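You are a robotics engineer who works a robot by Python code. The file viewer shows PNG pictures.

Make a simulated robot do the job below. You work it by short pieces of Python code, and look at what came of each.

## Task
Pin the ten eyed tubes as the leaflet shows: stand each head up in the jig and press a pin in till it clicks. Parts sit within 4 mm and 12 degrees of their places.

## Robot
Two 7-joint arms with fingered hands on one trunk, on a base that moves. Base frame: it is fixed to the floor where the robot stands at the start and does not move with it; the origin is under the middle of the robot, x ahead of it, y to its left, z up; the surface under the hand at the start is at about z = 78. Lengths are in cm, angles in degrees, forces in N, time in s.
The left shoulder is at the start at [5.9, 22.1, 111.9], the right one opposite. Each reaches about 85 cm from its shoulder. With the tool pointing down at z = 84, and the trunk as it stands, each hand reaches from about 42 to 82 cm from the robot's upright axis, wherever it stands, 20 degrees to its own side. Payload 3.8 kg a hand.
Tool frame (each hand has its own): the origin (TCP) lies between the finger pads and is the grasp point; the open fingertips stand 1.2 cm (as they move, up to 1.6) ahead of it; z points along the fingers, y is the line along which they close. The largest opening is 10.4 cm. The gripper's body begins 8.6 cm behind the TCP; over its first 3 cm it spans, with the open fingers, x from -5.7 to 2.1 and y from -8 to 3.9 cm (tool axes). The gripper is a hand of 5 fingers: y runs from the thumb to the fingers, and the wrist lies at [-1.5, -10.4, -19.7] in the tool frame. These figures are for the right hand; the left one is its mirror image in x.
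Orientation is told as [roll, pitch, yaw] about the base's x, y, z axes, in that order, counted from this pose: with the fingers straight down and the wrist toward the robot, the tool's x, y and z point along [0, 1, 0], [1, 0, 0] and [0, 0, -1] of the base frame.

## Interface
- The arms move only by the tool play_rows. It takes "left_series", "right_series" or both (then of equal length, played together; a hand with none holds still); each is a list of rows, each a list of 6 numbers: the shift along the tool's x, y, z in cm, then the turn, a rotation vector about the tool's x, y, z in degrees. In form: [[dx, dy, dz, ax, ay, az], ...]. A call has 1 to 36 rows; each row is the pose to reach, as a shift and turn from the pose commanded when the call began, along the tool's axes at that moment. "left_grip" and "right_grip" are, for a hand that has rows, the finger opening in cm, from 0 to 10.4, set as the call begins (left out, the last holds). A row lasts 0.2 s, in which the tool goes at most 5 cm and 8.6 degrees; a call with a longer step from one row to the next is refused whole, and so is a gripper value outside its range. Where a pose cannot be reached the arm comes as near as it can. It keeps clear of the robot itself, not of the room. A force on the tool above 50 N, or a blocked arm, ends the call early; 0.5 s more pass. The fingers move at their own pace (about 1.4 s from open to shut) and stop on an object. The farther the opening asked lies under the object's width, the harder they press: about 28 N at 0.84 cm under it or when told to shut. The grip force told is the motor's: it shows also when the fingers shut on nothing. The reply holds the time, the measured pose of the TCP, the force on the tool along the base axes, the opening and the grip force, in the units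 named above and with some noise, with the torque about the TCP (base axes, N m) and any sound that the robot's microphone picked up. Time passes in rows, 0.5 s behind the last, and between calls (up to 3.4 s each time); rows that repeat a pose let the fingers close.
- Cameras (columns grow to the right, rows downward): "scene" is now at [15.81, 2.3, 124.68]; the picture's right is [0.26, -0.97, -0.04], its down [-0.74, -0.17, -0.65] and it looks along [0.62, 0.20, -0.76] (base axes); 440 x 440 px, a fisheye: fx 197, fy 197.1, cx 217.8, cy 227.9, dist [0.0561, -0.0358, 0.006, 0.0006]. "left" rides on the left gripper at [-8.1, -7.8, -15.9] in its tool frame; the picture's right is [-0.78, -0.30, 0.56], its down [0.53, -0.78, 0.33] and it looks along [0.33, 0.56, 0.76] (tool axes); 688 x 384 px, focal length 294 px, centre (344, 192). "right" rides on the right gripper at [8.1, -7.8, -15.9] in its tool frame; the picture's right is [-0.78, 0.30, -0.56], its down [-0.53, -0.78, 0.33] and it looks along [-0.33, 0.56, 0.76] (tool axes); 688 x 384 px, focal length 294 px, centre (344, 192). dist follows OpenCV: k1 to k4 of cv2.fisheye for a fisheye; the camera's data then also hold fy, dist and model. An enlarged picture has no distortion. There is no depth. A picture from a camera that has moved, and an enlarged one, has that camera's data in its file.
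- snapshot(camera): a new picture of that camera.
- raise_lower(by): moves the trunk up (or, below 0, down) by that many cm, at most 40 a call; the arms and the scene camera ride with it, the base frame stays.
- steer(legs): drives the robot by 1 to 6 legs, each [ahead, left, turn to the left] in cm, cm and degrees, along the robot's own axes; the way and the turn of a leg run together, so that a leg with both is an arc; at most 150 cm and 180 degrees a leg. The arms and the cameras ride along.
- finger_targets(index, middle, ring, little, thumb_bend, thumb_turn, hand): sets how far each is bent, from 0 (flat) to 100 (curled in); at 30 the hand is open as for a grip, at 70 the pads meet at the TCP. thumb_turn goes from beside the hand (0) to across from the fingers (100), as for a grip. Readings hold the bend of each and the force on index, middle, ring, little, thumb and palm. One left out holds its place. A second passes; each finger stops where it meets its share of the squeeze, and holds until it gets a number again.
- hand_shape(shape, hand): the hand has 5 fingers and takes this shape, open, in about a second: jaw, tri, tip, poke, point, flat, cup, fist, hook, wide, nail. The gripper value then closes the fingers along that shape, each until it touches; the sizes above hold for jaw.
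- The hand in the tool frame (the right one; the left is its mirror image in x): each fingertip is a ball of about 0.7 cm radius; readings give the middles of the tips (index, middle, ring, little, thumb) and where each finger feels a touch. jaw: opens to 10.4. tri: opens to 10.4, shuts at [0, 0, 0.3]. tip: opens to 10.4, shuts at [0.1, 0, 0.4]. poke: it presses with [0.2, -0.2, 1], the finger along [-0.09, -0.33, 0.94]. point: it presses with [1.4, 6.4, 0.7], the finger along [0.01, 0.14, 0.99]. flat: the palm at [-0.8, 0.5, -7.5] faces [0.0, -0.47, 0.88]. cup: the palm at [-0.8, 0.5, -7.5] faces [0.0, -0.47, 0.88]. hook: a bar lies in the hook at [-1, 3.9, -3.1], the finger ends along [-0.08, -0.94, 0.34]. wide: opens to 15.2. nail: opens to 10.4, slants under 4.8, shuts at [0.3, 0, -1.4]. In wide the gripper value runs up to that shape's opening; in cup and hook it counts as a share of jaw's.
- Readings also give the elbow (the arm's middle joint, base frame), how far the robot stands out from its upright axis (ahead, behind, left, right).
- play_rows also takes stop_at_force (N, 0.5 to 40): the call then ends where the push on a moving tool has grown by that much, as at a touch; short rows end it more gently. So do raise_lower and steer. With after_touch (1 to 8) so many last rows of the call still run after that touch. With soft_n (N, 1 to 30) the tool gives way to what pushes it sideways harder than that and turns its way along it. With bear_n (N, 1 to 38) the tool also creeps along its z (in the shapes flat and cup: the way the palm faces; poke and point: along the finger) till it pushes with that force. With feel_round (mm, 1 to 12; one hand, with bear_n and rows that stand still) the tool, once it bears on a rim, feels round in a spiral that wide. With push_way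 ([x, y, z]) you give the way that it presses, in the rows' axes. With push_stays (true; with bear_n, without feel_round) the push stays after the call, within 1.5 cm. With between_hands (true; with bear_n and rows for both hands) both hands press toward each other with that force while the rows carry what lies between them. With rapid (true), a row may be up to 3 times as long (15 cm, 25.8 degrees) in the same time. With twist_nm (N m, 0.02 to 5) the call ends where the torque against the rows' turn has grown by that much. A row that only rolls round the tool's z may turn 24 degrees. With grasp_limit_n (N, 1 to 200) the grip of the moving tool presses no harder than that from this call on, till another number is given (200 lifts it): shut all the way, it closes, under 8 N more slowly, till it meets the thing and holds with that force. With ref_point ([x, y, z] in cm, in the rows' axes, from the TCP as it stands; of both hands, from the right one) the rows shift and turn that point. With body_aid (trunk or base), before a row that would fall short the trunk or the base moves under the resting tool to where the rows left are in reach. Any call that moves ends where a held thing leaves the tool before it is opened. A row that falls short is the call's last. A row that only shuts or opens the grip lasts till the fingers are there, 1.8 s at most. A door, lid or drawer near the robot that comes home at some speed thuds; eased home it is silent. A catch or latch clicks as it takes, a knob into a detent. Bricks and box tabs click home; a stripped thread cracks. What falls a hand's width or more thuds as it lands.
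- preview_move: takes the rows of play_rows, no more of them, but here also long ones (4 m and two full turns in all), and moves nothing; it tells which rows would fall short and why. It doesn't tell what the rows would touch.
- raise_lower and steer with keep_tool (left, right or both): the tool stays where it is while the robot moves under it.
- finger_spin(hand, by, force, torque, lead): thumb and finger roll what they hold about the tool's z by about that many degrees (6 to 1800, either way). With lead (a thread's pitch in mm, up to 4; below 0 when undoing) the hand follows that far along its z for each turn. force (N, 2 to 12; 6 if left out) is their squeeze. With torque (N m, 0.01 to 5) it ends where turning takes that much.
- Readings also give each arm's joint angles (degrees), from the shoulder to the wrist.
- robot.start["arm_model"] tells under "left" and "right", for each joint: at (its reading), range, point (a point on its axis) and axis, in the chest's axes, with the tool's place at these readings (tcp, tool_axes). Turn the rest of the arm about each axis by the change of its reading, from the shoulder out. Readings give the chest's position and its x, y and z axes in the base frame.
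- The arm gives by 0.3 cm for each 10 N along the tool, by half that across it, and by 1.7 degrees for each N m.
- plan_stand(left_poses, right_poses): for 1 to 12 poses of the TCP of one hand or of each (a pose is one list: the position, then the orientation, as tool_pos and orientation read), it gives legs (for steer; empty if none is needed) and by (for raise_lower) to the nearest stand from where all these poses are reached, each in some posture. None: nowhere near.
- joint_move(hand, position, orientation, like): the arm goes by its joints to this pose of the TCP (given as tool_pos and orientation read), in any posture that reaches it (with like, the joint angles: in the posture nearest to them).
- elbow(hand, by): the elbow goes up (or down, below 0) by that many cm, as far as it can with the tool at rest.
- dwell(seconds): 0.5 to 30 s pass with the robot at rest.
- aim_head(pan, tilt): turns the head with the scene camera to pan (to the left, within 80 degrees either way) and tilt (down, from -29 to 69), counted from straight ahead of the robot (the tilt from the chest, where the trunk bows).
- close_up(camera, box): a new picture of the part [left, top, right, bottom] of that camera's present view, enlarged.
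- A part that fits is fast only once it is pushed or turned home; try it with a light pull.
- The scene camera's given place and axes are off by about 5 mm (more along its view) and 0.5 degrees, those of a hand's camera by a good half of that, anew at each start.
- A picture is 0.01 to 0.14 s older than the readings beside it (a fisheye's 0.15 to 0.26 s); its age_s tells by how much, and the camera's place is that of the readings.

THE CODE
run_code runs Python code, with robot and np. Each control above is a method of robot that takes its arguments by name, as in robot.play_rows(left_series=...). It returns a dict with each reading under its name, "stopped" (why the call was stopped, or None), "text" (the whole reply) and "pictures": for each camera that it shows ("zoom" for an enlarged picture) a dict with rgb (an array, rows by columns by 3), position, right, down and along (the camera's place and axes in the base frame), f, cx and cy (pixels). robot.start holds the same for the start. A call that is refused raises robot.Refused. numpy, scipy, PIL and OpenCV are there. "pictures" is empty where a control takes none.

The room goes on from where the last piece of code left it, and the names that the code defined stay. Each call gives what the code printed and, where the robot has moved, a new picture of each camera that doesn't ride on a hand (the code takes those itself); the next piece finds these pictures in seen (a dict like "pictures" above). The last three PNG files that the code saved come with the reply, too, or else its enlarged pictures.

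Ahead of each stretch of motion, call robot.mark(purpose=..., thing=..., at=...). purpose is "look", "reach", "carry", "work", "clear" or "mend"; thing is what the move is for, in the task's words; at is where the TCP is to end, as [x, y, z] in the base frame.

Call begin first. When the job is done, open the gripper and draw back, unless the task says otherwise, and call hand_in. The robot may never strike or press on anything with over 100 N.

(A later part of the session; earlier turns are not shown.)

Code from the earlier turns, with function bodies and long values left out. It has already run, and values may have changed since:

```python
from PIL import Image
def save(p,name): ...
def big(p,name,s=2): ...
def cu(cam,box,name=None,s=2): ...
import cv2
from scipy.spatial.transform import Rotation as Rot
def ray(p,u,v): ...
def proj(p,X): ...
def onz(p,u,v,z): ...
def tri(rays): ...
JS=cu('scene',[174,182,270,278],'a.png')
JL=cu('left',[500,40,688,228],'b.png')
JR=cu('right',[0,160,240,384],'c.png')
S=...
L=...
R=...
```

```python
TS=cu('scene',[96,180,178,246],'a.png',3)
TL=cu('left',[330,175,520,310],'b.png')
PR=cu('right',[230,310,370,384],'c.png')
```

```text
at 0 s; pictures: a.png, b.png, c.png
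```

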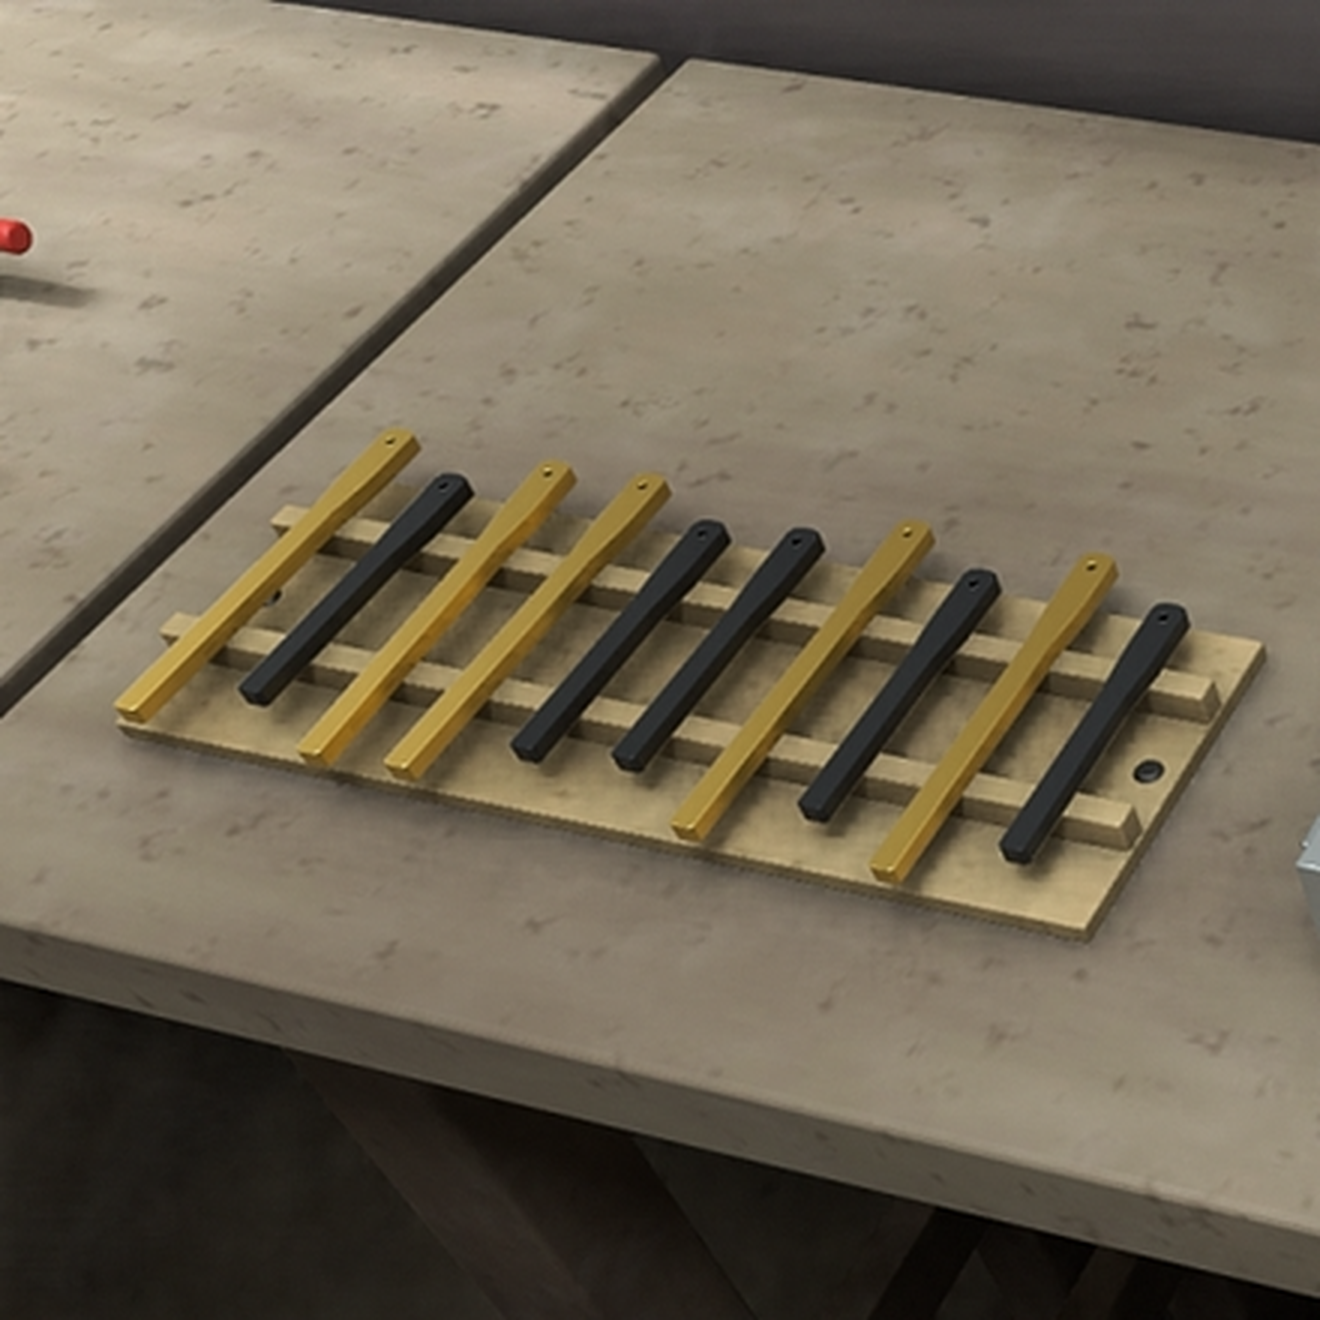

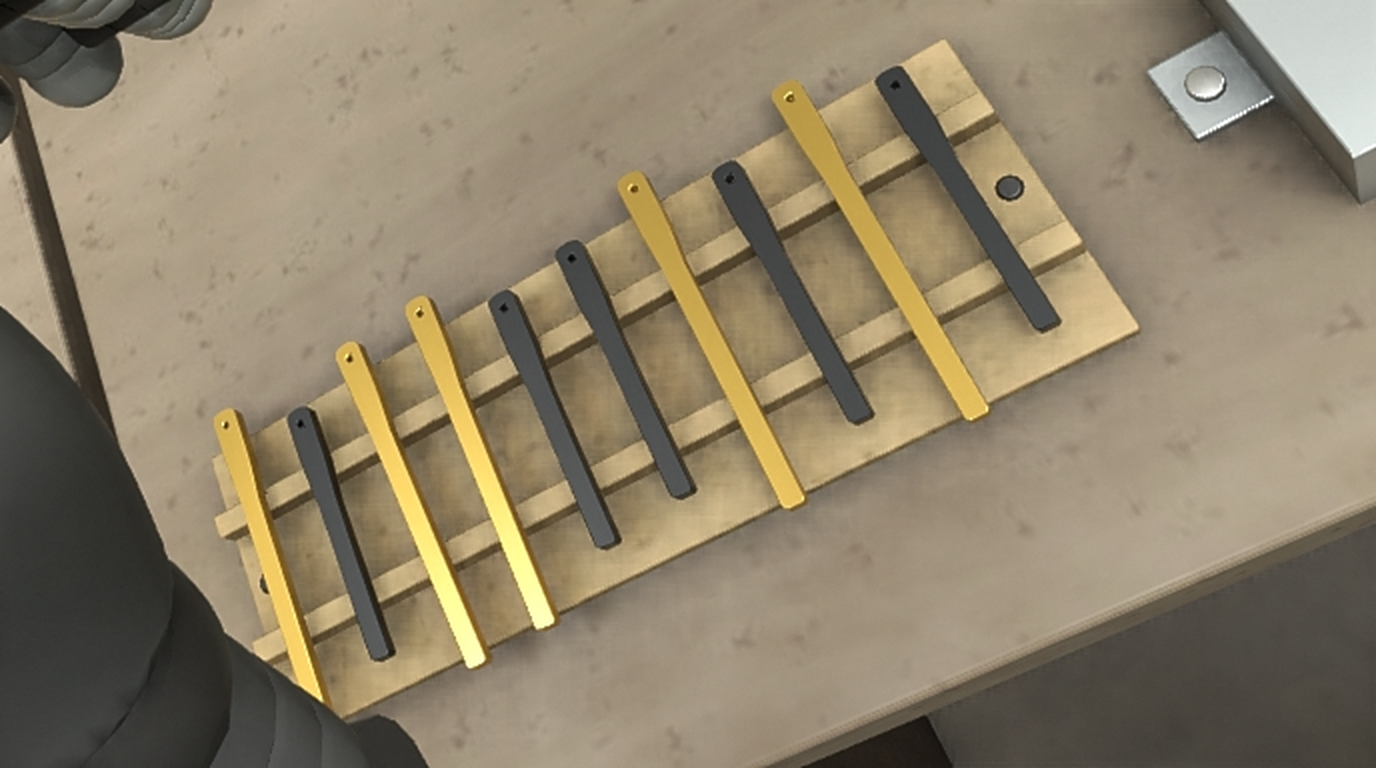

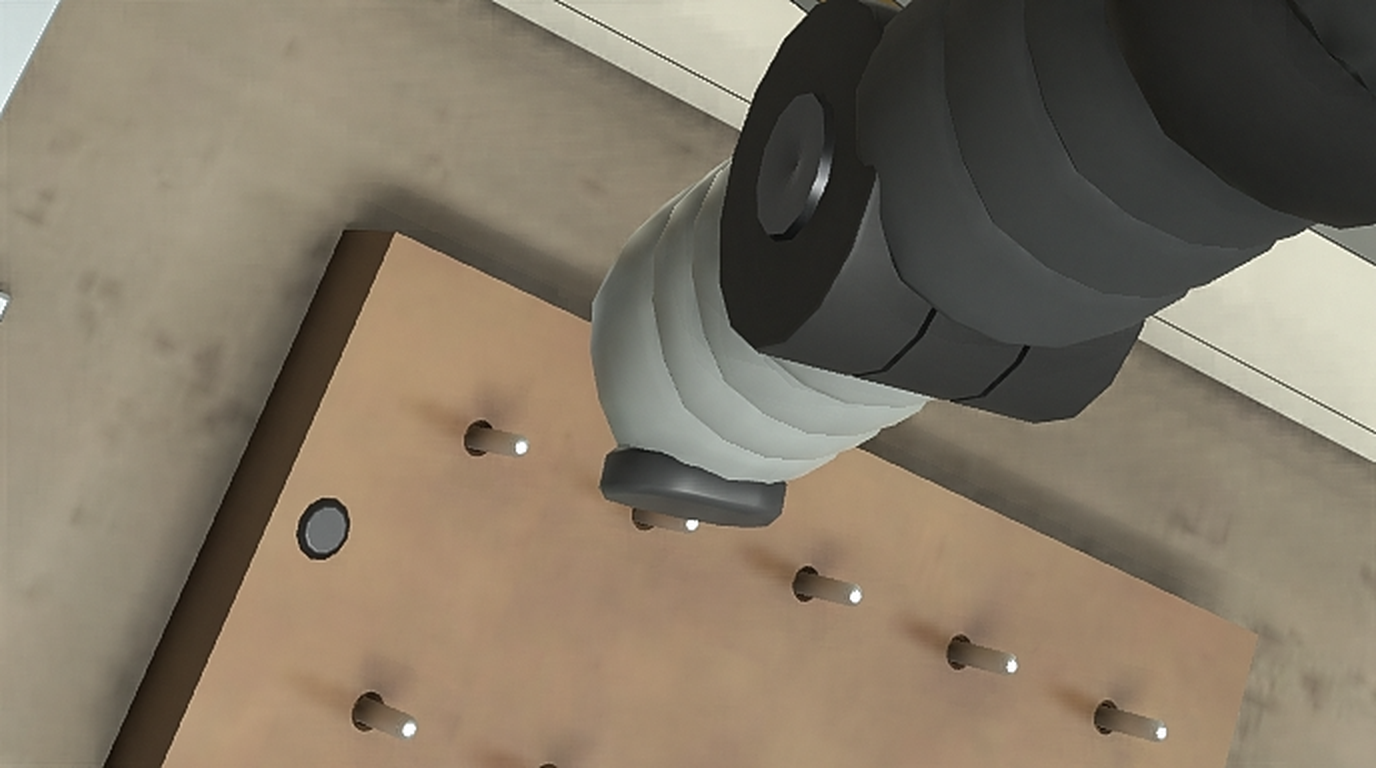

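```python
PS=cu('scene',[274,214,342,274],'a.png',3)
eS=[(390,440),(443,486),(547,471),(642,485),(703,534),(797,541),(908,531),(975,582),(1091,566),(1163,617)]
eL=[(226,425),(300,424),(349,358),(420,313),(504,308),(572,258),(634,188),(729,178),(790,98),(896,85)]
fS=[(127,709),(251,691),(311,752),(398,766),(523,747),(625,756),(684,824),(811,807),(884,869),(1014,848)]
fL=[None,(381,657),(477,665),(545,626),(607,544),(682,494),(795,505),(861,419),(978,416),(1046,326)]
for i in range(10):
    X,e=tri([ray(TS,eS[i][0]/3,eS[i][1]/3),ray(TL,eL[i][0]/2,eL[i][1]/2)])
    s=''
    if fL[i]:
        F,e2=tri([ray(TS,fS[i][0]/3,fS[i][1]/3),ray(TL,fL[i][0]/2,fL[i][1]/2)])
        s=f'{F} {e2} len {np.linalg.norm(X-F):.2f} yaw {np.degrees(np.arctan2(*(X-F)[[1,0]])):.1f}'
    print(i,X,e,s)
for s,l in (((1148,770),(1010,187)),((1087,931),(1139,328)),((1266,642),(946,40))):
    print(tri([ray(TS,s[0]/3,s[1]/3),ray(TL,l[0]/2,l[1]/2)]))
# pins
tS=[(191,292),(308,313),(429,335),(553,358),(680,382),(185,396)]
bS=[(177,327),(293,349),(411,371),(532,394),(655,417),(171,431)]
tR=[(521,446),(692,524),(855,595),(1012,665),(1161,732),(409,729)]
bR=[(479,438),(645,514),(807,584),(961,652),(1108,718),(368,712)]
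for i in range(6):
    print('pin',i,tri([ray(PS,tS[i][0]/2,tS[i][1]/2),ray(PR,tR[i][0]/2,tR[i][1]/2)]),tri([ray(PS,bS[i][0]/2,bS[i][1]/2),ray(PR,bR[i][0]/2,bR[i][1]/2)]))
```

```text
0 [58.97 57.35 80.62] [0.224, 0.224] 
1 [57.63 54.75 80.56] [0.213, 0.213] [49.67 54.85 80.56] [0.209, 0.209] len 7.96 yaw -0.7
2 [58.75 52.25 80.57] [0.213, 0.213] [48.19 52.02 80.5 ] [0.209, 0.209] len 10.56 yaw 1.2
3 [58.83 49.38 80.52] [0.201, 0.201] [48.3  49.63 80.44] [0.191, 0.191] len 10.53 yaw -1.3
4 [57.53 46.78 80.39] [0.19, 0.19] [49.54 46.9  80.46] [0.174, 0.174] len 8.00 yaw -0.9
5 [57.79 44.11 80.42] [0.177, 0.177] [49.83 44.27 80.41] [0.19, 0.19] len 7.96 yaw -1.2
6 [58.74 41.39 80.42] [0.186, 0.186] [48.13 41.58 80.44] [0.178, 0.178] len 10.62 yaw -1.0
7 [57.44 38.78 80.32] [0.156, 0.156] [49.37 38.92 80.35] [0.16, 0.16] len 8.08 yaw -1.0
8 [58.65 36.07 80.31] [0.146, 0.146] [48.05 36.28 80.26] [0.144, 0.144] len 10.60 yaw -1.1
9 [57.26 33.39 80.34] [0.136, 0.136] [49.33 33.61 80.21] [0.165, 0.165] len 7.93 yaw -1.6
(array([53.5 , 32.43, 78.87]), [0.105, 0.105])
(array([48.57, 31.78, 78.62]), [0.104, 0.104])
(array([58.49, 31.53, 78.64]), [0.184, 0.184])
pin 0 (array([54.  , -7.22, 82.11]), [0.107, 0.107]) (array([53.99, -7.2 , 80.61]), [0.113, 0.113])
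pin 1 (array([ 53.91, -10.19,  82.13]), [0.094, 0.094]) (array([ 53.91, -10.2 ,  80.58]), [0.125, 0.125])
pin 2 (array([ 53.87, -13.2 ,  82.08]), [0.098, 0.098]) (array([ 53.87, -13.22,  80.54]), [0.109, 0.109])
pin 3 (array([ 53.81, -16.21,  82.04]), [0.09, 0.09]) (array([ 53.81, -16.24,  80.49]), [0.099, 0.099])
pin 4 (array([ 53.74, -19.23,  81.99]), [0.088, 0.088]) (array([ 53.74, -19.23,  80.49]), [0.085, 0.085])
pin 5 (array([50.4 , -7.12, 82.15]), [0.095, 0.095]) (array([50.4 , -7.12, 80.61]), [0.105, 0.105])
at 0 s; pictures: a.png
```

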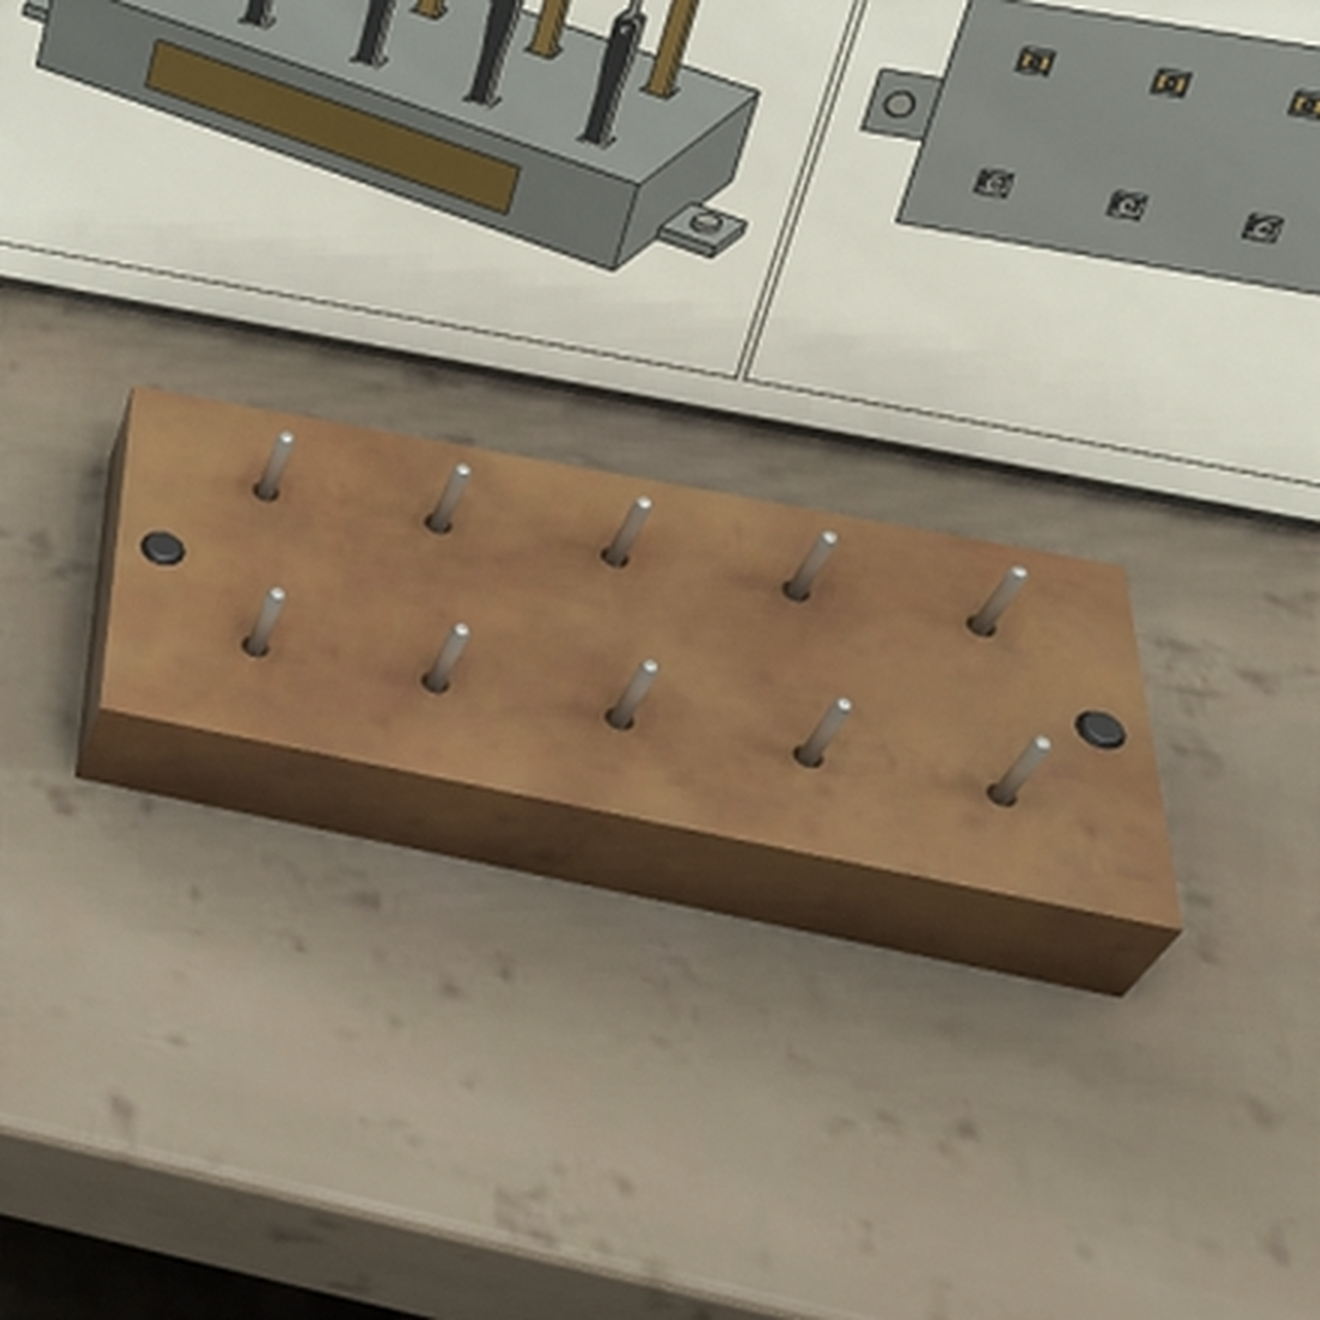

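```python
sc=robot.snapshot(camera='scene')['pictures']['scene']
print({k:v for k,v in sc.items() if k!='rgb'})
big(sc,'a.png',3)
def fproj(p,X):
    X=np.atleast_2d(X).astype(float)
    d=X-np.array(p['position'])
    x=d@np.array(p['right']);y=d@np.array(p['down']);z=d@np.array(p['along'])
    r=np.hypot(x,y);th=np.arctan2(r,z);k=p['dist']
    td=th*(1+k[0]*th**2+k[1]*th**4+k[2]*th**6+k[3]*th**8)
    return np.stack([p['cx']+p['f']*td*x/np.maximum(r,1e-9),p['cy']+p['fy']*td*y/np.maximum(r,1e-9)],-1)
# top-down rectified view on z=78.1
xs=np.arange(100,-30,-0.15);ys=np.arange(110,-60,-0.15)
XX,YY=np.meshgrid(xs,ys,indexing='ij')
uv=fproj(sc,np.stack([XX.ravel(),YY.ravel(),np.full(XX.size,78.1)],1)).reshape(XX.shape+(2,)).astype(np.float32)
im=cv2.remap(np.asarray(sc['rgb']).astype(np.uint8),uv[...,0]-.5,uv[...,1]-.5,cv2.INTER_CUBIC)
for x in range(-20,100,20):
    i=int((100-x)/.15);cv2.line(im,(0,i),(im.shape[1],i),(255,255,0),1);cv2.putText(im,f'x{x}',(2,i-2),0,.5,(255,0,0),1)
for y in range(-40,110,20):
    j=int((110-y)/.15);cv2.line(im,(j,0),(j,im.shape[0]),(255,255,0),1);cv2.putText(im,f'y{y}',(j+2,14),0,.5,(255,0,0),1)
Image.fromarray(im).save('b.png')
```

```text
{'position': array([ 15.81,   2.3 , 124.68]), 'right': array([ 0.26, -0.97, -0.04]), 'down': array([-0.74, -0.17, -0.65]), 'along': array([ 0.62,  0.2 , -0.76]), 'f': 197.0, 'cx': 217.8, 'cy': 227.9, 'fy': 197.1, 'dist': array([ 0.06, -0.04,  0.01,  0.  ]), 'model': 'fisheye', 'age_s': 0.214}
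at 0 s; pictures: a.png, b.png
```

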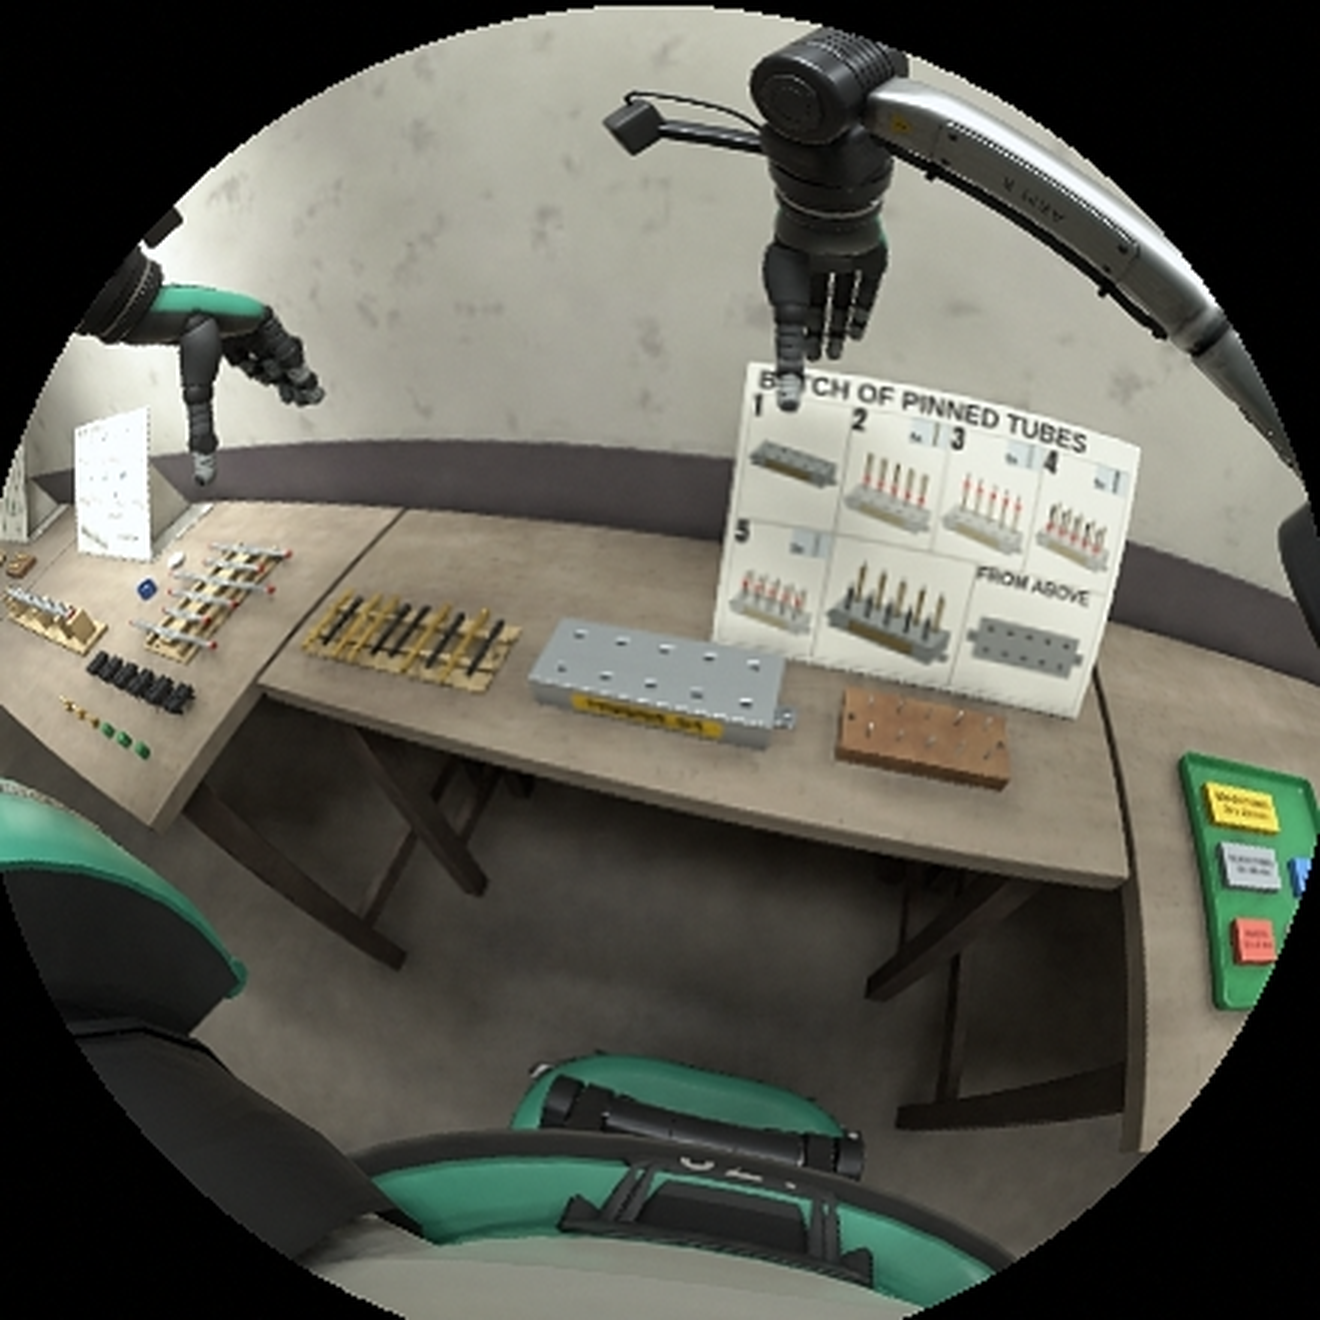

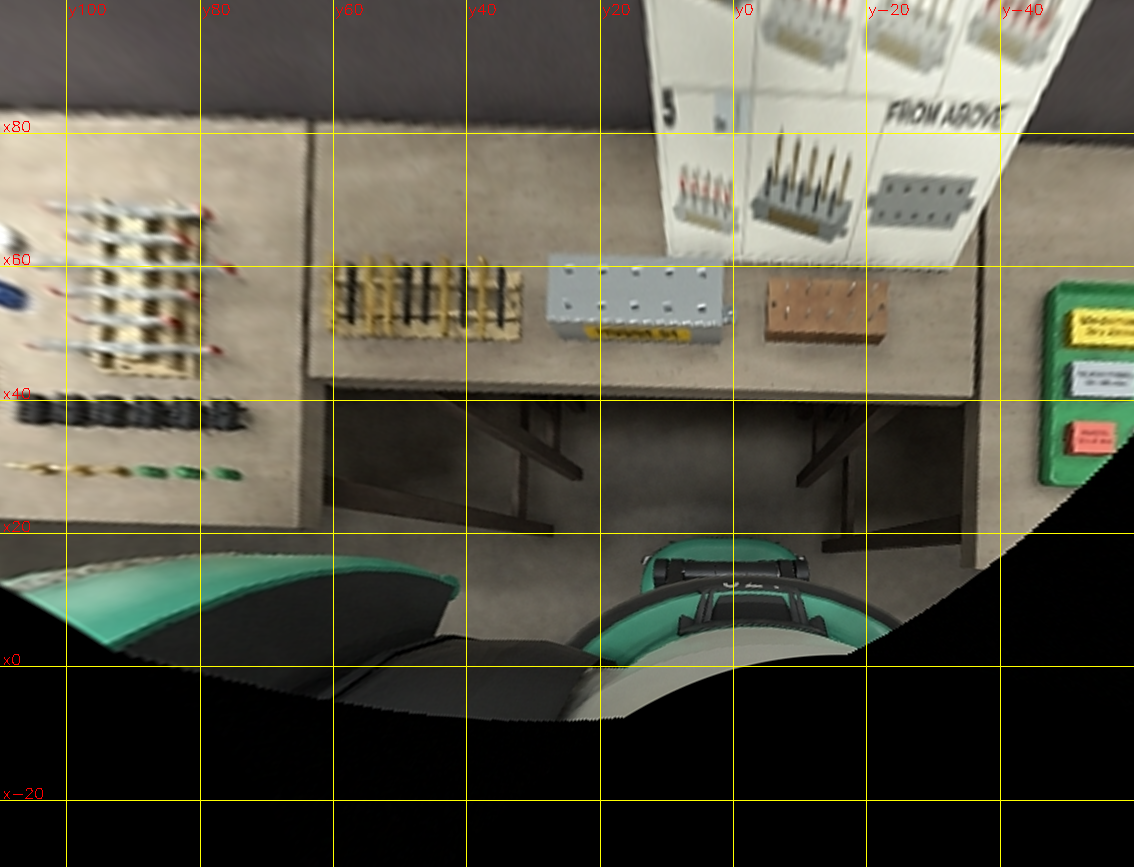

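```python
from scipy.optimize import least_squares
AM=robot.start['arm_model']
R0=np.array([[0,1,0],[1,0,0],[0,0,-1.]]).T   # columns tool x,y,z
def ori2R(o): return Rot.from_euler('xyz',o,degrees=True).as_matrix()@R0
def R2ori(R): return Rot.from_matrix(R@R0.T).as_euler('xyz',degrees=True)
def rv(v): return Rot.from_rotvec(np.radians(v)).as_matrix()
def fk(h,q,full=False):
    m=AM[h];R=np.eye(3);t=np.zeros(3);pts=[]
    for i in range(7):
        a=np.array(m['axis'][i]);a=a/np.linalg.norm(a);p=np.array(m['point'][i])
        pts.append(R@p+t)
        Ri=rv(a*(q[i]-m['at'][i]))
        t=t+R@(p-Ri@p);R=R@Ri
    P=R@np.array(m['tcp'])+t;RR=R@np.array(m['tool_axes']).T
    return (P,RR,pts) if full else (P,RR)
CH=np.array(robot.start['chest position']);CR=np.array(robot.start['chest axes']).T
def ik(h,P,R,q0,ch=CH,cr=CR,w=0.02):
    m=AM[h];rg=np.array(m['range']);mid=rg.mean(1);half=(rg[:,1]-rg[:,0])/2
    Pc=cr.T@(np.array(P)-ch);Rc=cr.T@R
    def f(q):
        p,r=fk(h,q)
        return np.r_[p-Pc,np.degrees(Rot.from_matrix(r@Rc.T).as_rotvec())*.5,w*10*((q-mid)/half)**3]
    s=least_squares(f,np.clip(q0,rg[:,0]+1,rg[:,1]-1),bounds=(rg[:,0],rg[:,1]))
    e=np.linalg.norm(s.fun[:6]);mar=np.min(np.minimum(s.x-rg[:,0],rg[:,1]-s.x))
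    el=cr@fk(h,s.x,True)[2][3]+ch
    return s.x,e,mar,el
def Ry(a): return rv([0,a,0])
def Rz(a): return rv([0,0,a])
qL=np.array(robot.start['left_joint angles']);qR=np.array(robot.start['right_joint angles'])
for yaw in (-90,90):
  for off in ([0,0,0],[4,13,0],[8,13,0],[8,20,0]):
    for al in (30,):
        print('yaw',yaw,'off',off,'alpha',al)
        q=qL.copy()
        for nm,P,pit in (('t0',[57,57.3,80],al),('t8',[57,36,80],al),('mid',[54,30,95],al-45),('B0',[55.3,22.8,89],al-90),('B4',[55,4.6,89],al-90),('F4',[50.2,4.7,87],al-90),('F0',[50.6,22.9,87],al-90)):
            R=Ry(pit)@Rz(yaw)@R0
            q,e,mar,el=ik('left',P,R,q,CH+np.array(off))
            print('  ',nm,q.round(0),round(e,2),round(mar),el.round(0))
```

```text
yaw -90 off [0, 0, 0] alpha 30
   t0 [  86.   41.  -70.   11.   96. -107. -110.] 13.47 8 [ 29.  39. 107.]
   t8 [  84.   26.  -65.   11.  100. -109.  -94.] 5.2 6 [ 33.  33. 106.]
   mid [ 74.  67. -53.  90. 111. -78. -76.] 0.0 37 [ 19.  48. 108.]
   B0 [ 15.  67. -17. 119.  83. -27. -90.] 0.0 25 [ 10.  49. 100.]
   B4 [ 42.  45. -49. 122.  31. -40. -45.] 0.0 22 [19. 41. 94.]
   F4 [ 32.  48. -47. 130.  22. -40. -41.] 0.0 14 [16. 42. 93.]
   F0 [ 32.  88. -48. 126.  79.  -5. -78.] 0.0 18 [  9.  51. 110.]
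yaw -90 off [4, 13, 0] alpha 30
   t0 [  83.   34.  -67.   11.   99. -112. -102.] 5.18 3 [ 35.  49. 106.]
   t8 [  80.   26.  -73.   31.  114. -103.  -76.] 0.0 12 [ 36.  45. 103.]
   mid [ 75.  63. -57. 109. 102. -69. -54.] 0.0 35 [ 25.  60. 107.]
   B0 [ 34.  59. -43. 131.  34. -34. -43.] 0.0 13 [19. 59. 98.]
   B4 [ 50.  26. -64. 118.   9. -54. -29.] 0.0 26 [29. 45. 92.]
   F4 [ 39.  25. -63. 125.   1. -56. -31.] 0.0 19 [24. 45. 89.]
   F0 [ 24.  64. -42. 138.  21. -32. -34.] 0.0 6 [16. 60. 98.]
yaw -90 off [8, 13, 0] alpha 30
   t0 [  82.   36.  -71.   11.  103. -115. -103.] 2.43 0 [ 38.  50. 105.]
   t8 [ 76.  40. -75.  56. 119. -96. -67.] 0.0 19 [ 36.  52. 103.]
   mid [ 71.  69. -53. 118. 102. -67. -51.] 0.0 26 [ 26.  61. 107.]
   B0 [ 28.  64. -41. 138.  26. -34. -35.] 0.0 6 [20. 60. 99.]
   B4 [ 45.  26. -64. 125.   4. -58. -28.] 0.0 19 [31. 45. 90.]
   F4 [ 31.  24. -63. 131.  -5. -59. -33.] 0.0 13 [25. 45. 87.]
   F0 [ 44.  75. -68. 144.  -0. -31.  -7.] 0.35 0 [ 21.  63. 104.]
yaw -90 off [8, 20, 0] alpha 30
   t0 [  81.   36.  -76.   22.  113. -111.  -92.] 0.01 4 [ 38.  57. 104.]
   t8 [ 75.  35. -72.  60. 116. -92. -59.] 0.0 23 [ 37.  57. 102.]
   mid [ 79.  59. -62. 119.  95. -65. -39.] 0.0 25 [ 31.  66. 107.]
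   B0 [ 34.  47. -50. 136.  17. -47. -36.] 0.0 8 [24. 62. 93.]
   B4 [ 55.  15. -74. 115.   1. -61. -19.] 0.0 29 [35. 47. 92.]
   F4 [ 42.  14. -73. 120.  -9. -64. -24.] 0.0 24 [30. 46. 88.]
   F0 [ 22.  48. -48. 142.   7. -47. -34.] 0.0 2 [20. 62. 92.]
yaw 90 off [0, 0, 0] alpha 30
   t0 [ 80.  22.  -1.  11. -36. -90.  60.] 3.04 9 [ 32.  33. 106.]
   t8 [  86.    4.  -53.    2.   15. -103.   77.] 0.55 0 [ 35.  22. 107.]
   mid [ 102.   -3.  -68.    2.   30. -103.   98.] 16.15 0 [ 35.  18. 114.]
   B0 [ 76. -23.   4.   2. -88. -86. 172.] 21.69 0 [ 32.  11. 103.]
   B4 [ 25.  -9. -42. 100. -63. -97. 134.] 0.0 14 [15. 15. 85.]
   F4 [ 14.  -9. -44. 107. -70. -96. 135.] 0.0 14 [10. 16. 84.]
   F0 [  2.   5. -20. 127. -54. -79. 123.] 0.0 17 [ 5. 23. 83.]
yaw 90 off [4, 13, 0] alpha 30
   t0 [  94.   37. -109.   50.   70. -104.   93.] 0.0 11 [ 35.  50. 109.]
   t8 [  99.   15. -119.   53.   91. -110.  114.] 0.0 5 [ 39.  40. 110.]
   mid [ 129.   31. -119.  110.   86. -102.  166.] 0.0 6 [ 34.  48. 124.]
   B0 [ 13.  -5. -38. 115. -66. -93. 128.] 0.0 18 [14. 30. 83.]
   B4 [  33.  -22.  -56.   80.  -64. -109.  145.] 0.0 1 [22. 22. 89.]
   F4 [  21.  -22.  -58.   86.  -73. -108.  145.] 0.0 1 [16. 22. 87.]
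   F0 [  3.  -4. -41. 120. -72. -91. 131.] 0.0 19 [ 9. 31. 83.]
yaw 90 off [8, 13, 0] alpha 30
   t0 [  99.   46. -114.   68.   72. -105.  101.] 0.0 10 [ 36.  54. 110.]
   t8 [ 104.   21. -123.   69.   96. -107.  123.] 0.0 8 [ 42.  43. 112.]
   mid [ 133.   32. -120.  118.   89. -102.  172.] 0.0 0 [ 37.  49. 125.]
   B0 [  6.  -5. -41. 121. -72. -92. 127.] 0.0 18 [14. 30. 83.]
   B4 [  24.  -23.  -58.   87.  -72. -109.  143.] 0.0 0 [22. 21. 87.]
   F4 [  12.  -22.  -60.   91.  -80. -107.  144.] 0.0 1 [17. 22. 86.]
   F0 [ -5.  -4. -44. 126. -78. -90. 131.] 0.0 18 [ 9. 31. 83.]
yaw 90 off [8, 20, 0] alpha 30
   t0 [ 102.   40. -119.   72.   81. -106.  110.] 0.0 9 [ 38.  59. 111.]
   t8 [ 103.   11. -123.   63.  101. -109.  127.] 0.0 6 [ 43.  45. 112.]
   mid [ 116.   25. -102.  109.   83. -115.  172.] 1.3 0 [ 41.  52. 119.]
   B0 [ 12. -12. -48. 110. -75. -99. 132.] 0.0 11 [17. 34. 84.]
   B4 [  38.  -23.  -68.   77.  -54. -115.  154.] 2.96 0 [27. 28. 90.]
   F4 [  26.  -23.  -70.   81.  -64. -115.  153.] 2.79 0 [22. 28. 87.]
   F0 [  1. -10. -52. 114. -82. -97. 135.] 0.0 13 [11. 35. 84.]
at 0 s; pictures: none, as the robot has not moved
```

```python
for off in ([4,15,0],[6,18,0],[8,18,0],[6,22,0],[6,18,5],[6,18,-5]):
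    for al in (15,22,30):
        q=np.array([81,36,-76,40,113,-100,-92.]);s=''
        for nm,P,pit in (('t0',[56.5,57.3,80],al),('t1',[55.5,54.7,80],al),('t8',[56.5,36,80],al),('mid',[54,30,95],al-45),('B0',[55.3,22.8,97],al-90),('B0',[55.3,22.8,89],al-90),('B4',[55,4.6,89],al-90),('F4',[50.2,4.7,87],al-90),('F0',[50.6,22.9,87],al-90),('F0',[50.6,22.9,92],al-90)):
            R=Ry(pit)@Rz(-90)@R0
            q,e,mar,el=ik('left',P,R,q,CH+np.array(off))
            s+=f' {nm}:{mar:.0f}'+('!' if e>.1 else '')
        print(off,al,s)
for off in ([6,18,0],):
    for yaw,pit in ((0,0),(30,0),(45,0),(60,0),(90,0),(90,-20)):
        q=qR.copy();print(yaw,pit)
        for nm,P in (('p0',[54,-7,82]),('p4',[50,-19,82]),('p4',[50,-19,94]),('B0',[55.3,22.8,94]),('B4',[55,4.6,94]),('F4',[50.2,4.7,89]),('F0',[50.6,22.9,89])):
            R=Ry(pit)@Rz(yaw)@R0
            q,e,mar,el=ik('right',P,R,q,CH+np.array(off))
            print('  ',nm,q.round(0),round(e,2),round(mar),el.round(0))
```

```text
[4, 15, 0] 15  t0:8! t1:15 t8:29 mid:23 B0:7 B0:14 B4:28 F4:23 F0:8 F0:2
[4, 15, 0] 22  t0:6! t1:5! t8:23 mid:28 B0:7 B0:13 B4:28 F4:22 F0:7 F0:2
[4, 15, 0] 30  t0:3! t1:2! t8:15 mid:34 B0:9 B0:14 B4:28 F4:22 F0:7 F0:2
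[6, 18, 0] 15  t0:17 t1:21 t8:33 mid:18 B0:4 B0:11 B4:29 F4:25 F0:6 F0:0
[6, 18, 0] 22  t0:8 t1:14 t8:27 mid:23 B0:5 B0:11 B4:29 F4:24 F0:5 F0:0!
[6, 18, 0] 30  t0:1! t1:3 t8:20 mid:29 B0:6 B0:11 B4:29 F4:23 F0:4 F0:0
[8, 18, 0] 15  t0:19 t1:22 t8:34 mid:14 B0:0 B0:8 B4:27 F4:23 F0:3 F0:0!
[8, 18, 0] 22  t0:12 t1:16 t8:29 mid:19 B0:1 B0:7 B4:26 F4:21 F0:2 F0:0!
[8, 18, 0] 30  t0:1! t1:8 t8:23 mid:25 B0:3 B0:7 B4:26 F4:21 F0:1 F0:0!
[6, 22, 0] 15  t0:21 t1:24 t8:35 mid:18 B0:7 B0:14 B4:34 F4:32 F0:9 F0:3
[6, 22, 0] 22  t0:14 t1:18 t8:29 mid:23 B0:7 B0:13 B4:34 F4:30 F0:7 F0:2
[6, 22, 0] 30  t0:2! t1:10 t8:22 mid:30 B0:9 B0:13 B4:35 F4:30 F0:7 F0:3
[6, 18, 5] 15  t0:18 t1:22 t8:34 mid:19 B0:8 B0:18 B4:35 F4:31 F0:14 F0:6
[6, 18, 5] 22  t0:9! t1:15 t8:29 mid:23 B0:8 B0:16 B4:34 F4:29 F0:11 F0:5
[6, 18, 5] 30  t0:6! t1:6! t8:21 mid:29 B0:9 B0:16 B4:33 F4:28 F0:10 F0:4
[6, 18, -5] 15  t0:15 t1:18 t8:30 mid:19 B0:2 B0:6 B4:25 F4:20 F0:0 F0:0!
[6, 18, -5] 22  t0:7 t1:12 t8:25 mid:24 B0:3 B0:6 B4:25 F4:19 F0:0! F0:0!
[6, 18, -5] 30  t0:0! t1:3 t8:19 mid:31 B0:6 B0:8 B4:26 F4:20 F0:0 F0:0!
0 0
   p0 [  72.   76.  -80.  126. -138.   60. -118.] 0.0 18 [ 21. -32. 108.]
   p4 [  12.  106.  -30.  126. -129.   31. -121.] 0.0 18 [ 14. -33. 119.]
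   p4 [  37.  112.  -33.  129.  -99.   43. -142.] 0.0 15 [ 10. -32. 122.]
   B0 [ -66.  147.   80.  118. -119.   74.  -89.] 5.56 0 [ 37. -18. 118.]
   B4 [ -38.  133.   49.  126. -111.   58.  -96.] 0.0 14 [ 29. -24. 125.]
   F4 [ -41.  132.   44.  136. -124.   60.  -83.] 0.0 8 [ 30. -24. 124.]
   F0 [ -66.  147.   73.  126. -124.   72.  -80.] 5.84 0 [ 37. -18. 117.]
30 0
   p0 [  78.   79.  -85.  119. -111.   42. -164.] 0.0 8 [ 20. -32. 109.]
   p4 [  -7.  122.  -21.  121.  -90.    4. -172.] 2.62 0 [ 19. -29. 125.]
   p4 [  42.  106.  -36.  127.  -90.   44. -172.] 5.05 0 [ 11. -33. 118.]
   B0 [ 110.   28.  -97.  110. -114.   63. -120.] 0.0 34 [ 39. -15. 116.]
   B4 [ 101.   63.  -88.  123. -108.   61. -145.] 0.0 21 [ 28. -29. 112.]
   F4 [  92.   68.  -88.  133. -120.   59. -138.] 0.0 11 [ 25. -30. 110.]
   F0 [ 106.   29. -101.  119. -124.   64. -110.] 0.0 25 [ 39. -16. 114.]
45 0
   p0 [ 134.   69. -147.  119. -100.   26. -172.] 2.76 0 [ 23. -31. 116.]
   p4 [ 135.   87. -147.  122. -114.   36. -172.] 9.35 0 [ 16. -33. 112.]
   p4 [   8.  136.  -24.  133.  -90.    4. -172.] 9.98 0 [ 15. -25. 132.]
   B0 [ -66.  147.   78.  110. -103.   50. -140.] 1.13 0 [ 37. -18. 118.]
   B4 [ -39.  125.   46.  119.  -81.   36. -169.] 0.0 3 [ 27. -27. 123.]
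   F4 [ -32.  126.   31.  129.  -97.   27. -153.] 0.0 15 [ 26. -27. 124.]
   F0 [ -66.  147.   71.  119. -115.   47. -126.] 0.93 0 [ 37. -18. 117.]
60 0
   p0 [ 131.   65. -147.  120. -108.   24. -172.] 7.46 0 [ 25. -30. 117.]
   p4 [ 129.   81. -147.  122. -121.   31. -172.] 13.93 0 [ 19. -33. 113.]
   p4 [ 157.   83. -147.  130. -101.   56. -172.] 16.32 0 [ 17. -33. 115.]
   B0 [ 104.   32.  -91.  104.  -95.   54. -166.] 0.0 6 [ 38. -17. 114.]
   B4 [ 124.   60. -114.  121.  -90.   45. -172.] 4.61 0 [ 28. -28. 118.]
   F4 [ 141.   57. -142.  128.  -90.   29. -172.] 2.53 0 [ 27. -28. 122.]
   F0 [ 105.   34. -101.  114. -105.   47. -154.] 0.0 18 [ 38. -18. 114.]
90 0
   p0 [ 125.   55. -147.  121. -126.   17. -172.] 16.17 0 [ 29. -27. 117.]
   p4 [  82.   34. -147.    2. -164. -109. -124.] 12.02 0 [ 35. -19. 102.]
   p4 [  95.   35. -147.    2. -164. -115. -113.] 14.69 0 [ 36. -20. 107.]
   B0 [ 144.    5. -147.   91. -164.  -37.  -84.] 0.78 0 [ 35.  -5. 131.]
   B4 [ 132.   31. -147.   87. -164.  -50. -104.] 12.4 0 [ 35. -18. 124.]
   F4 [ 130.   37. -147.  105. -164.  -28. -114.] 12.87 0 [ 34. -21. 122.]
   F0 [ 143.    6. -147.  102. -162.  -27.  -88.] 0.0 0 [ 35.  -6. 130.]
90 -20
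   p0 [ 121.   65. -147.  117. -150.    5. -172.] 10.48 0 [ 26. -30. 115.]
   p4 [ 106.   66. -147.   70. -164.  -59. -159.] 14.27 0 [ 26. -30. 111.]
   p4 [  97.   39. -147.    2. -164. -115. -129.] 16.9 0 [ 36. -21. 108.]
   B0 [ 152.    6. -147.  108. -156.  -13. -101.] 0.0 0 [ 32.  -6. 134.]
   B4 [ 139.   45. -147.  117. -164.   -6. -130.] 10.48 0 [ 30. -24. 124.]
   F4 [ 142.   51. -147.  134. -122.   19. -172.] 6.11 0 [ 28. -26. 123.]
   F0 [ 144.   14. -141.  117.  -93.    4. -172.] 0.05 0 [ 34.  -9. 130.]
at 0 s; pictures: none, as the robot has not moved
```

```python
for off in ([4,24,0],[5,22,0]):
    for al in (18,22,26):
        q=np.array([81,36,-76,40,113,-100,-92.]);s=''
        for nm,P,pit in (('t0',[58,57.3,80],al),('t1',[57,54.7,80],al),('t8',[58,36,80],al),('mid',[54,30,95],al-45),('B0',[55.3,22.8,95],al-90),('B0',[55.3,22.8,89.5],al-90),('B4',[55,4.6,89.5],al-90),('F4',[50.2,4.7,87],al-90),('F0',[50.6,22.9,87],al-90),('F0',[50.6,22.9,92],al-90)):
            R=Ry(pit)@Rz(-90)@R0
            q,e,mar,el=ik('left',P,R,q,CH+np.array(off))
            s+=f' {nm}:{mar:.0f}'+('!' if e>.1 else '')
        print(off,al,s)
for off in ([5,22,0],):
    for yaw,pit in ((-20,0),(-30,0),(-45,0),(-60,0)):
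        q=qR.copy();print(yaw,pit)
        for nm,P in (('B0',[55.3,22.8,94]),('F0',[50.6,22.9,89]),('B4',[55,4.6,94]),('F4',[50.2,4.7,89]),('p0',[54,-7,82]),('p4',[50,-19,82]),('p4',[50,-19,90])):
            R=Ry(pit)@Rz(yaw)@R0
            q,e,mar,el=ik('right',P,R,q,CH+np.array(off))
            print('  ',nm,q.round(0),round(e,2),round(mar),el.round(0))
def cur(cam):
    return robot.snapshot(camera=cam)['pictures'][cam]
def zoom_at(cam,X,z=6,base=None):
    b=base or cur(cam)
    H,W=b['rgb'].shape[:2]
    uv=fproj(b,X)[0] if cam=='scene' else proj(b,X)
    w=W/z/2;h=H/z/2
    u=np.clip(uv[0],w,W-w);v=np.clip(uv[1],h,H-h)
    return robot.close_up(camera=cam,box=[float(u-w),float(v-h),float(u+w),float(v+h)])['pictures']['zoom']
for c,n in (('scene','a.png'),('left','b.png'),('right','c.png')):
    p=zoom_at(c,[52.8,18.3,82.5]);big(p,n);print(p['f'],p['cx'],p['cy'])
```

```text
[4, 24, 0] 18  t0:15 t1:19 t8:30 mid:26 B0:13 B0:18 B4:31 F4:31 F0:13 F0:7
[4, 24, 0] 22  t0:8! t1:15 t8:26 mid:29 B0:14 B0:18 B4:31 F4:31 F0:12 F0:7
[4, 24, 0] 26  t0:6! t1:9 t8:22 mid:32 B0:14 B0:18 B4:31 F4:31 F0:12 F0:7
[5, 22, 0] 18  t0:14 t1:19 t8:30 mid:23 B0:10 B0:14 B4:34 F4:32 F0:9 F0:4
[5, 22, 0] 22  t0:7 t1:14 t8:27 mid:26 B0:10 B0:14 B4:34 F4:32 F0:9 F0:4
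[5, 22, 0] 26  t0:5! t1:9 t8:23 mid:29 B0:11 B0:14 B4:34 F4:31 F0:9 F0:4
-20 0
   B0 [ 122.   17. -108.  105. -108.   84.  -71.] 0.0 31 [ 38.  -6. 122.]
   F0 [ 120.   16. -112.  114. -112.   84.  -60.] 0.0 30 [ 38.  -6. 121.]
   B4 [ 113.   55. -100.  124. -121.   86.  -89.] 0.0 20 [ 30. -22. 116.]
   F4 [ 106.   59. -103.  134. -130.   87.  -82.] 0.0 10 [ 28. -24. 113.]
   p0 [  77.   75.  -84.  124. -141.   70. -100.] 0.0 20 [ 21. -28. 108.]
   p4 [  12.  103.  -27.  123. -134.   44. -103.] 0.0 21 [ 13. -29. 117.]
   p4 [  25.  111.  -29.  127. -117.   47. -113.] 0.0 17 [ 11. -28. 122.]
-30 0
   B0 [ 124.   13. -110.  102. -103.   88.  -63.] 0.0 27 [ 38.  -4. 123.]
   F0 [ 122.   12. -114.  110. -106.   87.  -51.] 0.0 28 [ 38.  -3. 122.]
   B4 [ 118.   51. -106.  122. -118.   90.  -78.] 0.0 22 [ 31. -21. 117.]
   F4 [ 112.   54. -109.  132. -126.   91.  -70.] 0.0 12 [ 30. -22. 115.]
   p0 [  84.   71.  -91.  123. -141.   77.  -89.] 0.0 21 [ 23. -27. 108.]
   p4 [  -0.  104.  -15.  124. -136.   52.  -91.] 0.0 20 [ 15. -29. 118.]
   p4 [  18.  111.  -22.  127. -120.   55. -100.] 0.0 17 [ 12. -28. 122.]
-45 0
   B0 [ 126.    7. -113.   95.  -95.   92.  -52.] 0.0 23 [ 38.  -1. 124.]
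   F0 [ 123.    6. -115.  104.  -97.   91.  -41.] 0.0 24 [ 38.  -1. 122.]
   B4 [ 123.   43. -112.  117. -111.   94.  -63.] 0.0 21 [ 33. -18. 120.]
   F4 [ 119.   45. -116.  127. -116.   95.  -53.] 0.0 17 [ 32. -19. 118.]
   p0 [  93.   66. -101.  120. -137.   86.  -73.] 0.0 24 [ 25. -26. 110.]
   p4 [  51.   88.  -59.  124. -140.   74.  -88.] 0.0 20 [ 14. -29. 110.]
   p4 [   4.  113.   -7.  127. -120.   65.  -83.] 0.0 17 [ 15. -27. 123.]
-60 0
   B0 [ 126.    2. -115.   87.  -87.   97.  -43.] 0.0 18 [ 38.   2. 124.]
   F0 [ 123.    2. -116.   97.  -88.   95.  -32.] 0.0 20 [ 38.   2. 122.]
   B4 [ 127.   36. -117.  112. -101.   97.  -50.] 0.0 18 [ 34. -15. 122.]
   F4 [ 124.   38. -120.  122. -105.   96.  -40.] 0.0 19 [ 34. -16. 121.]
   p0 [ 101.   59. -109.  116. -130.   93.  -58.] 0.0 22 [ 28. -24. 111.]
   p4 [  73.   83.  -80.  121. -138.   86.  -75.] 0.0 23 [ 17. -29. 109.]
   p4 [  84.   85.  -77.  124. -130.   94.  -82.] 0.0 20 [ 16. -29. 111.]
1148.7 304.8 269.2
1765.9 -1062.3 454.7
1766.4 1916.6 -340.8
at 0 s; pictures: a.png, b.png, c.png
```

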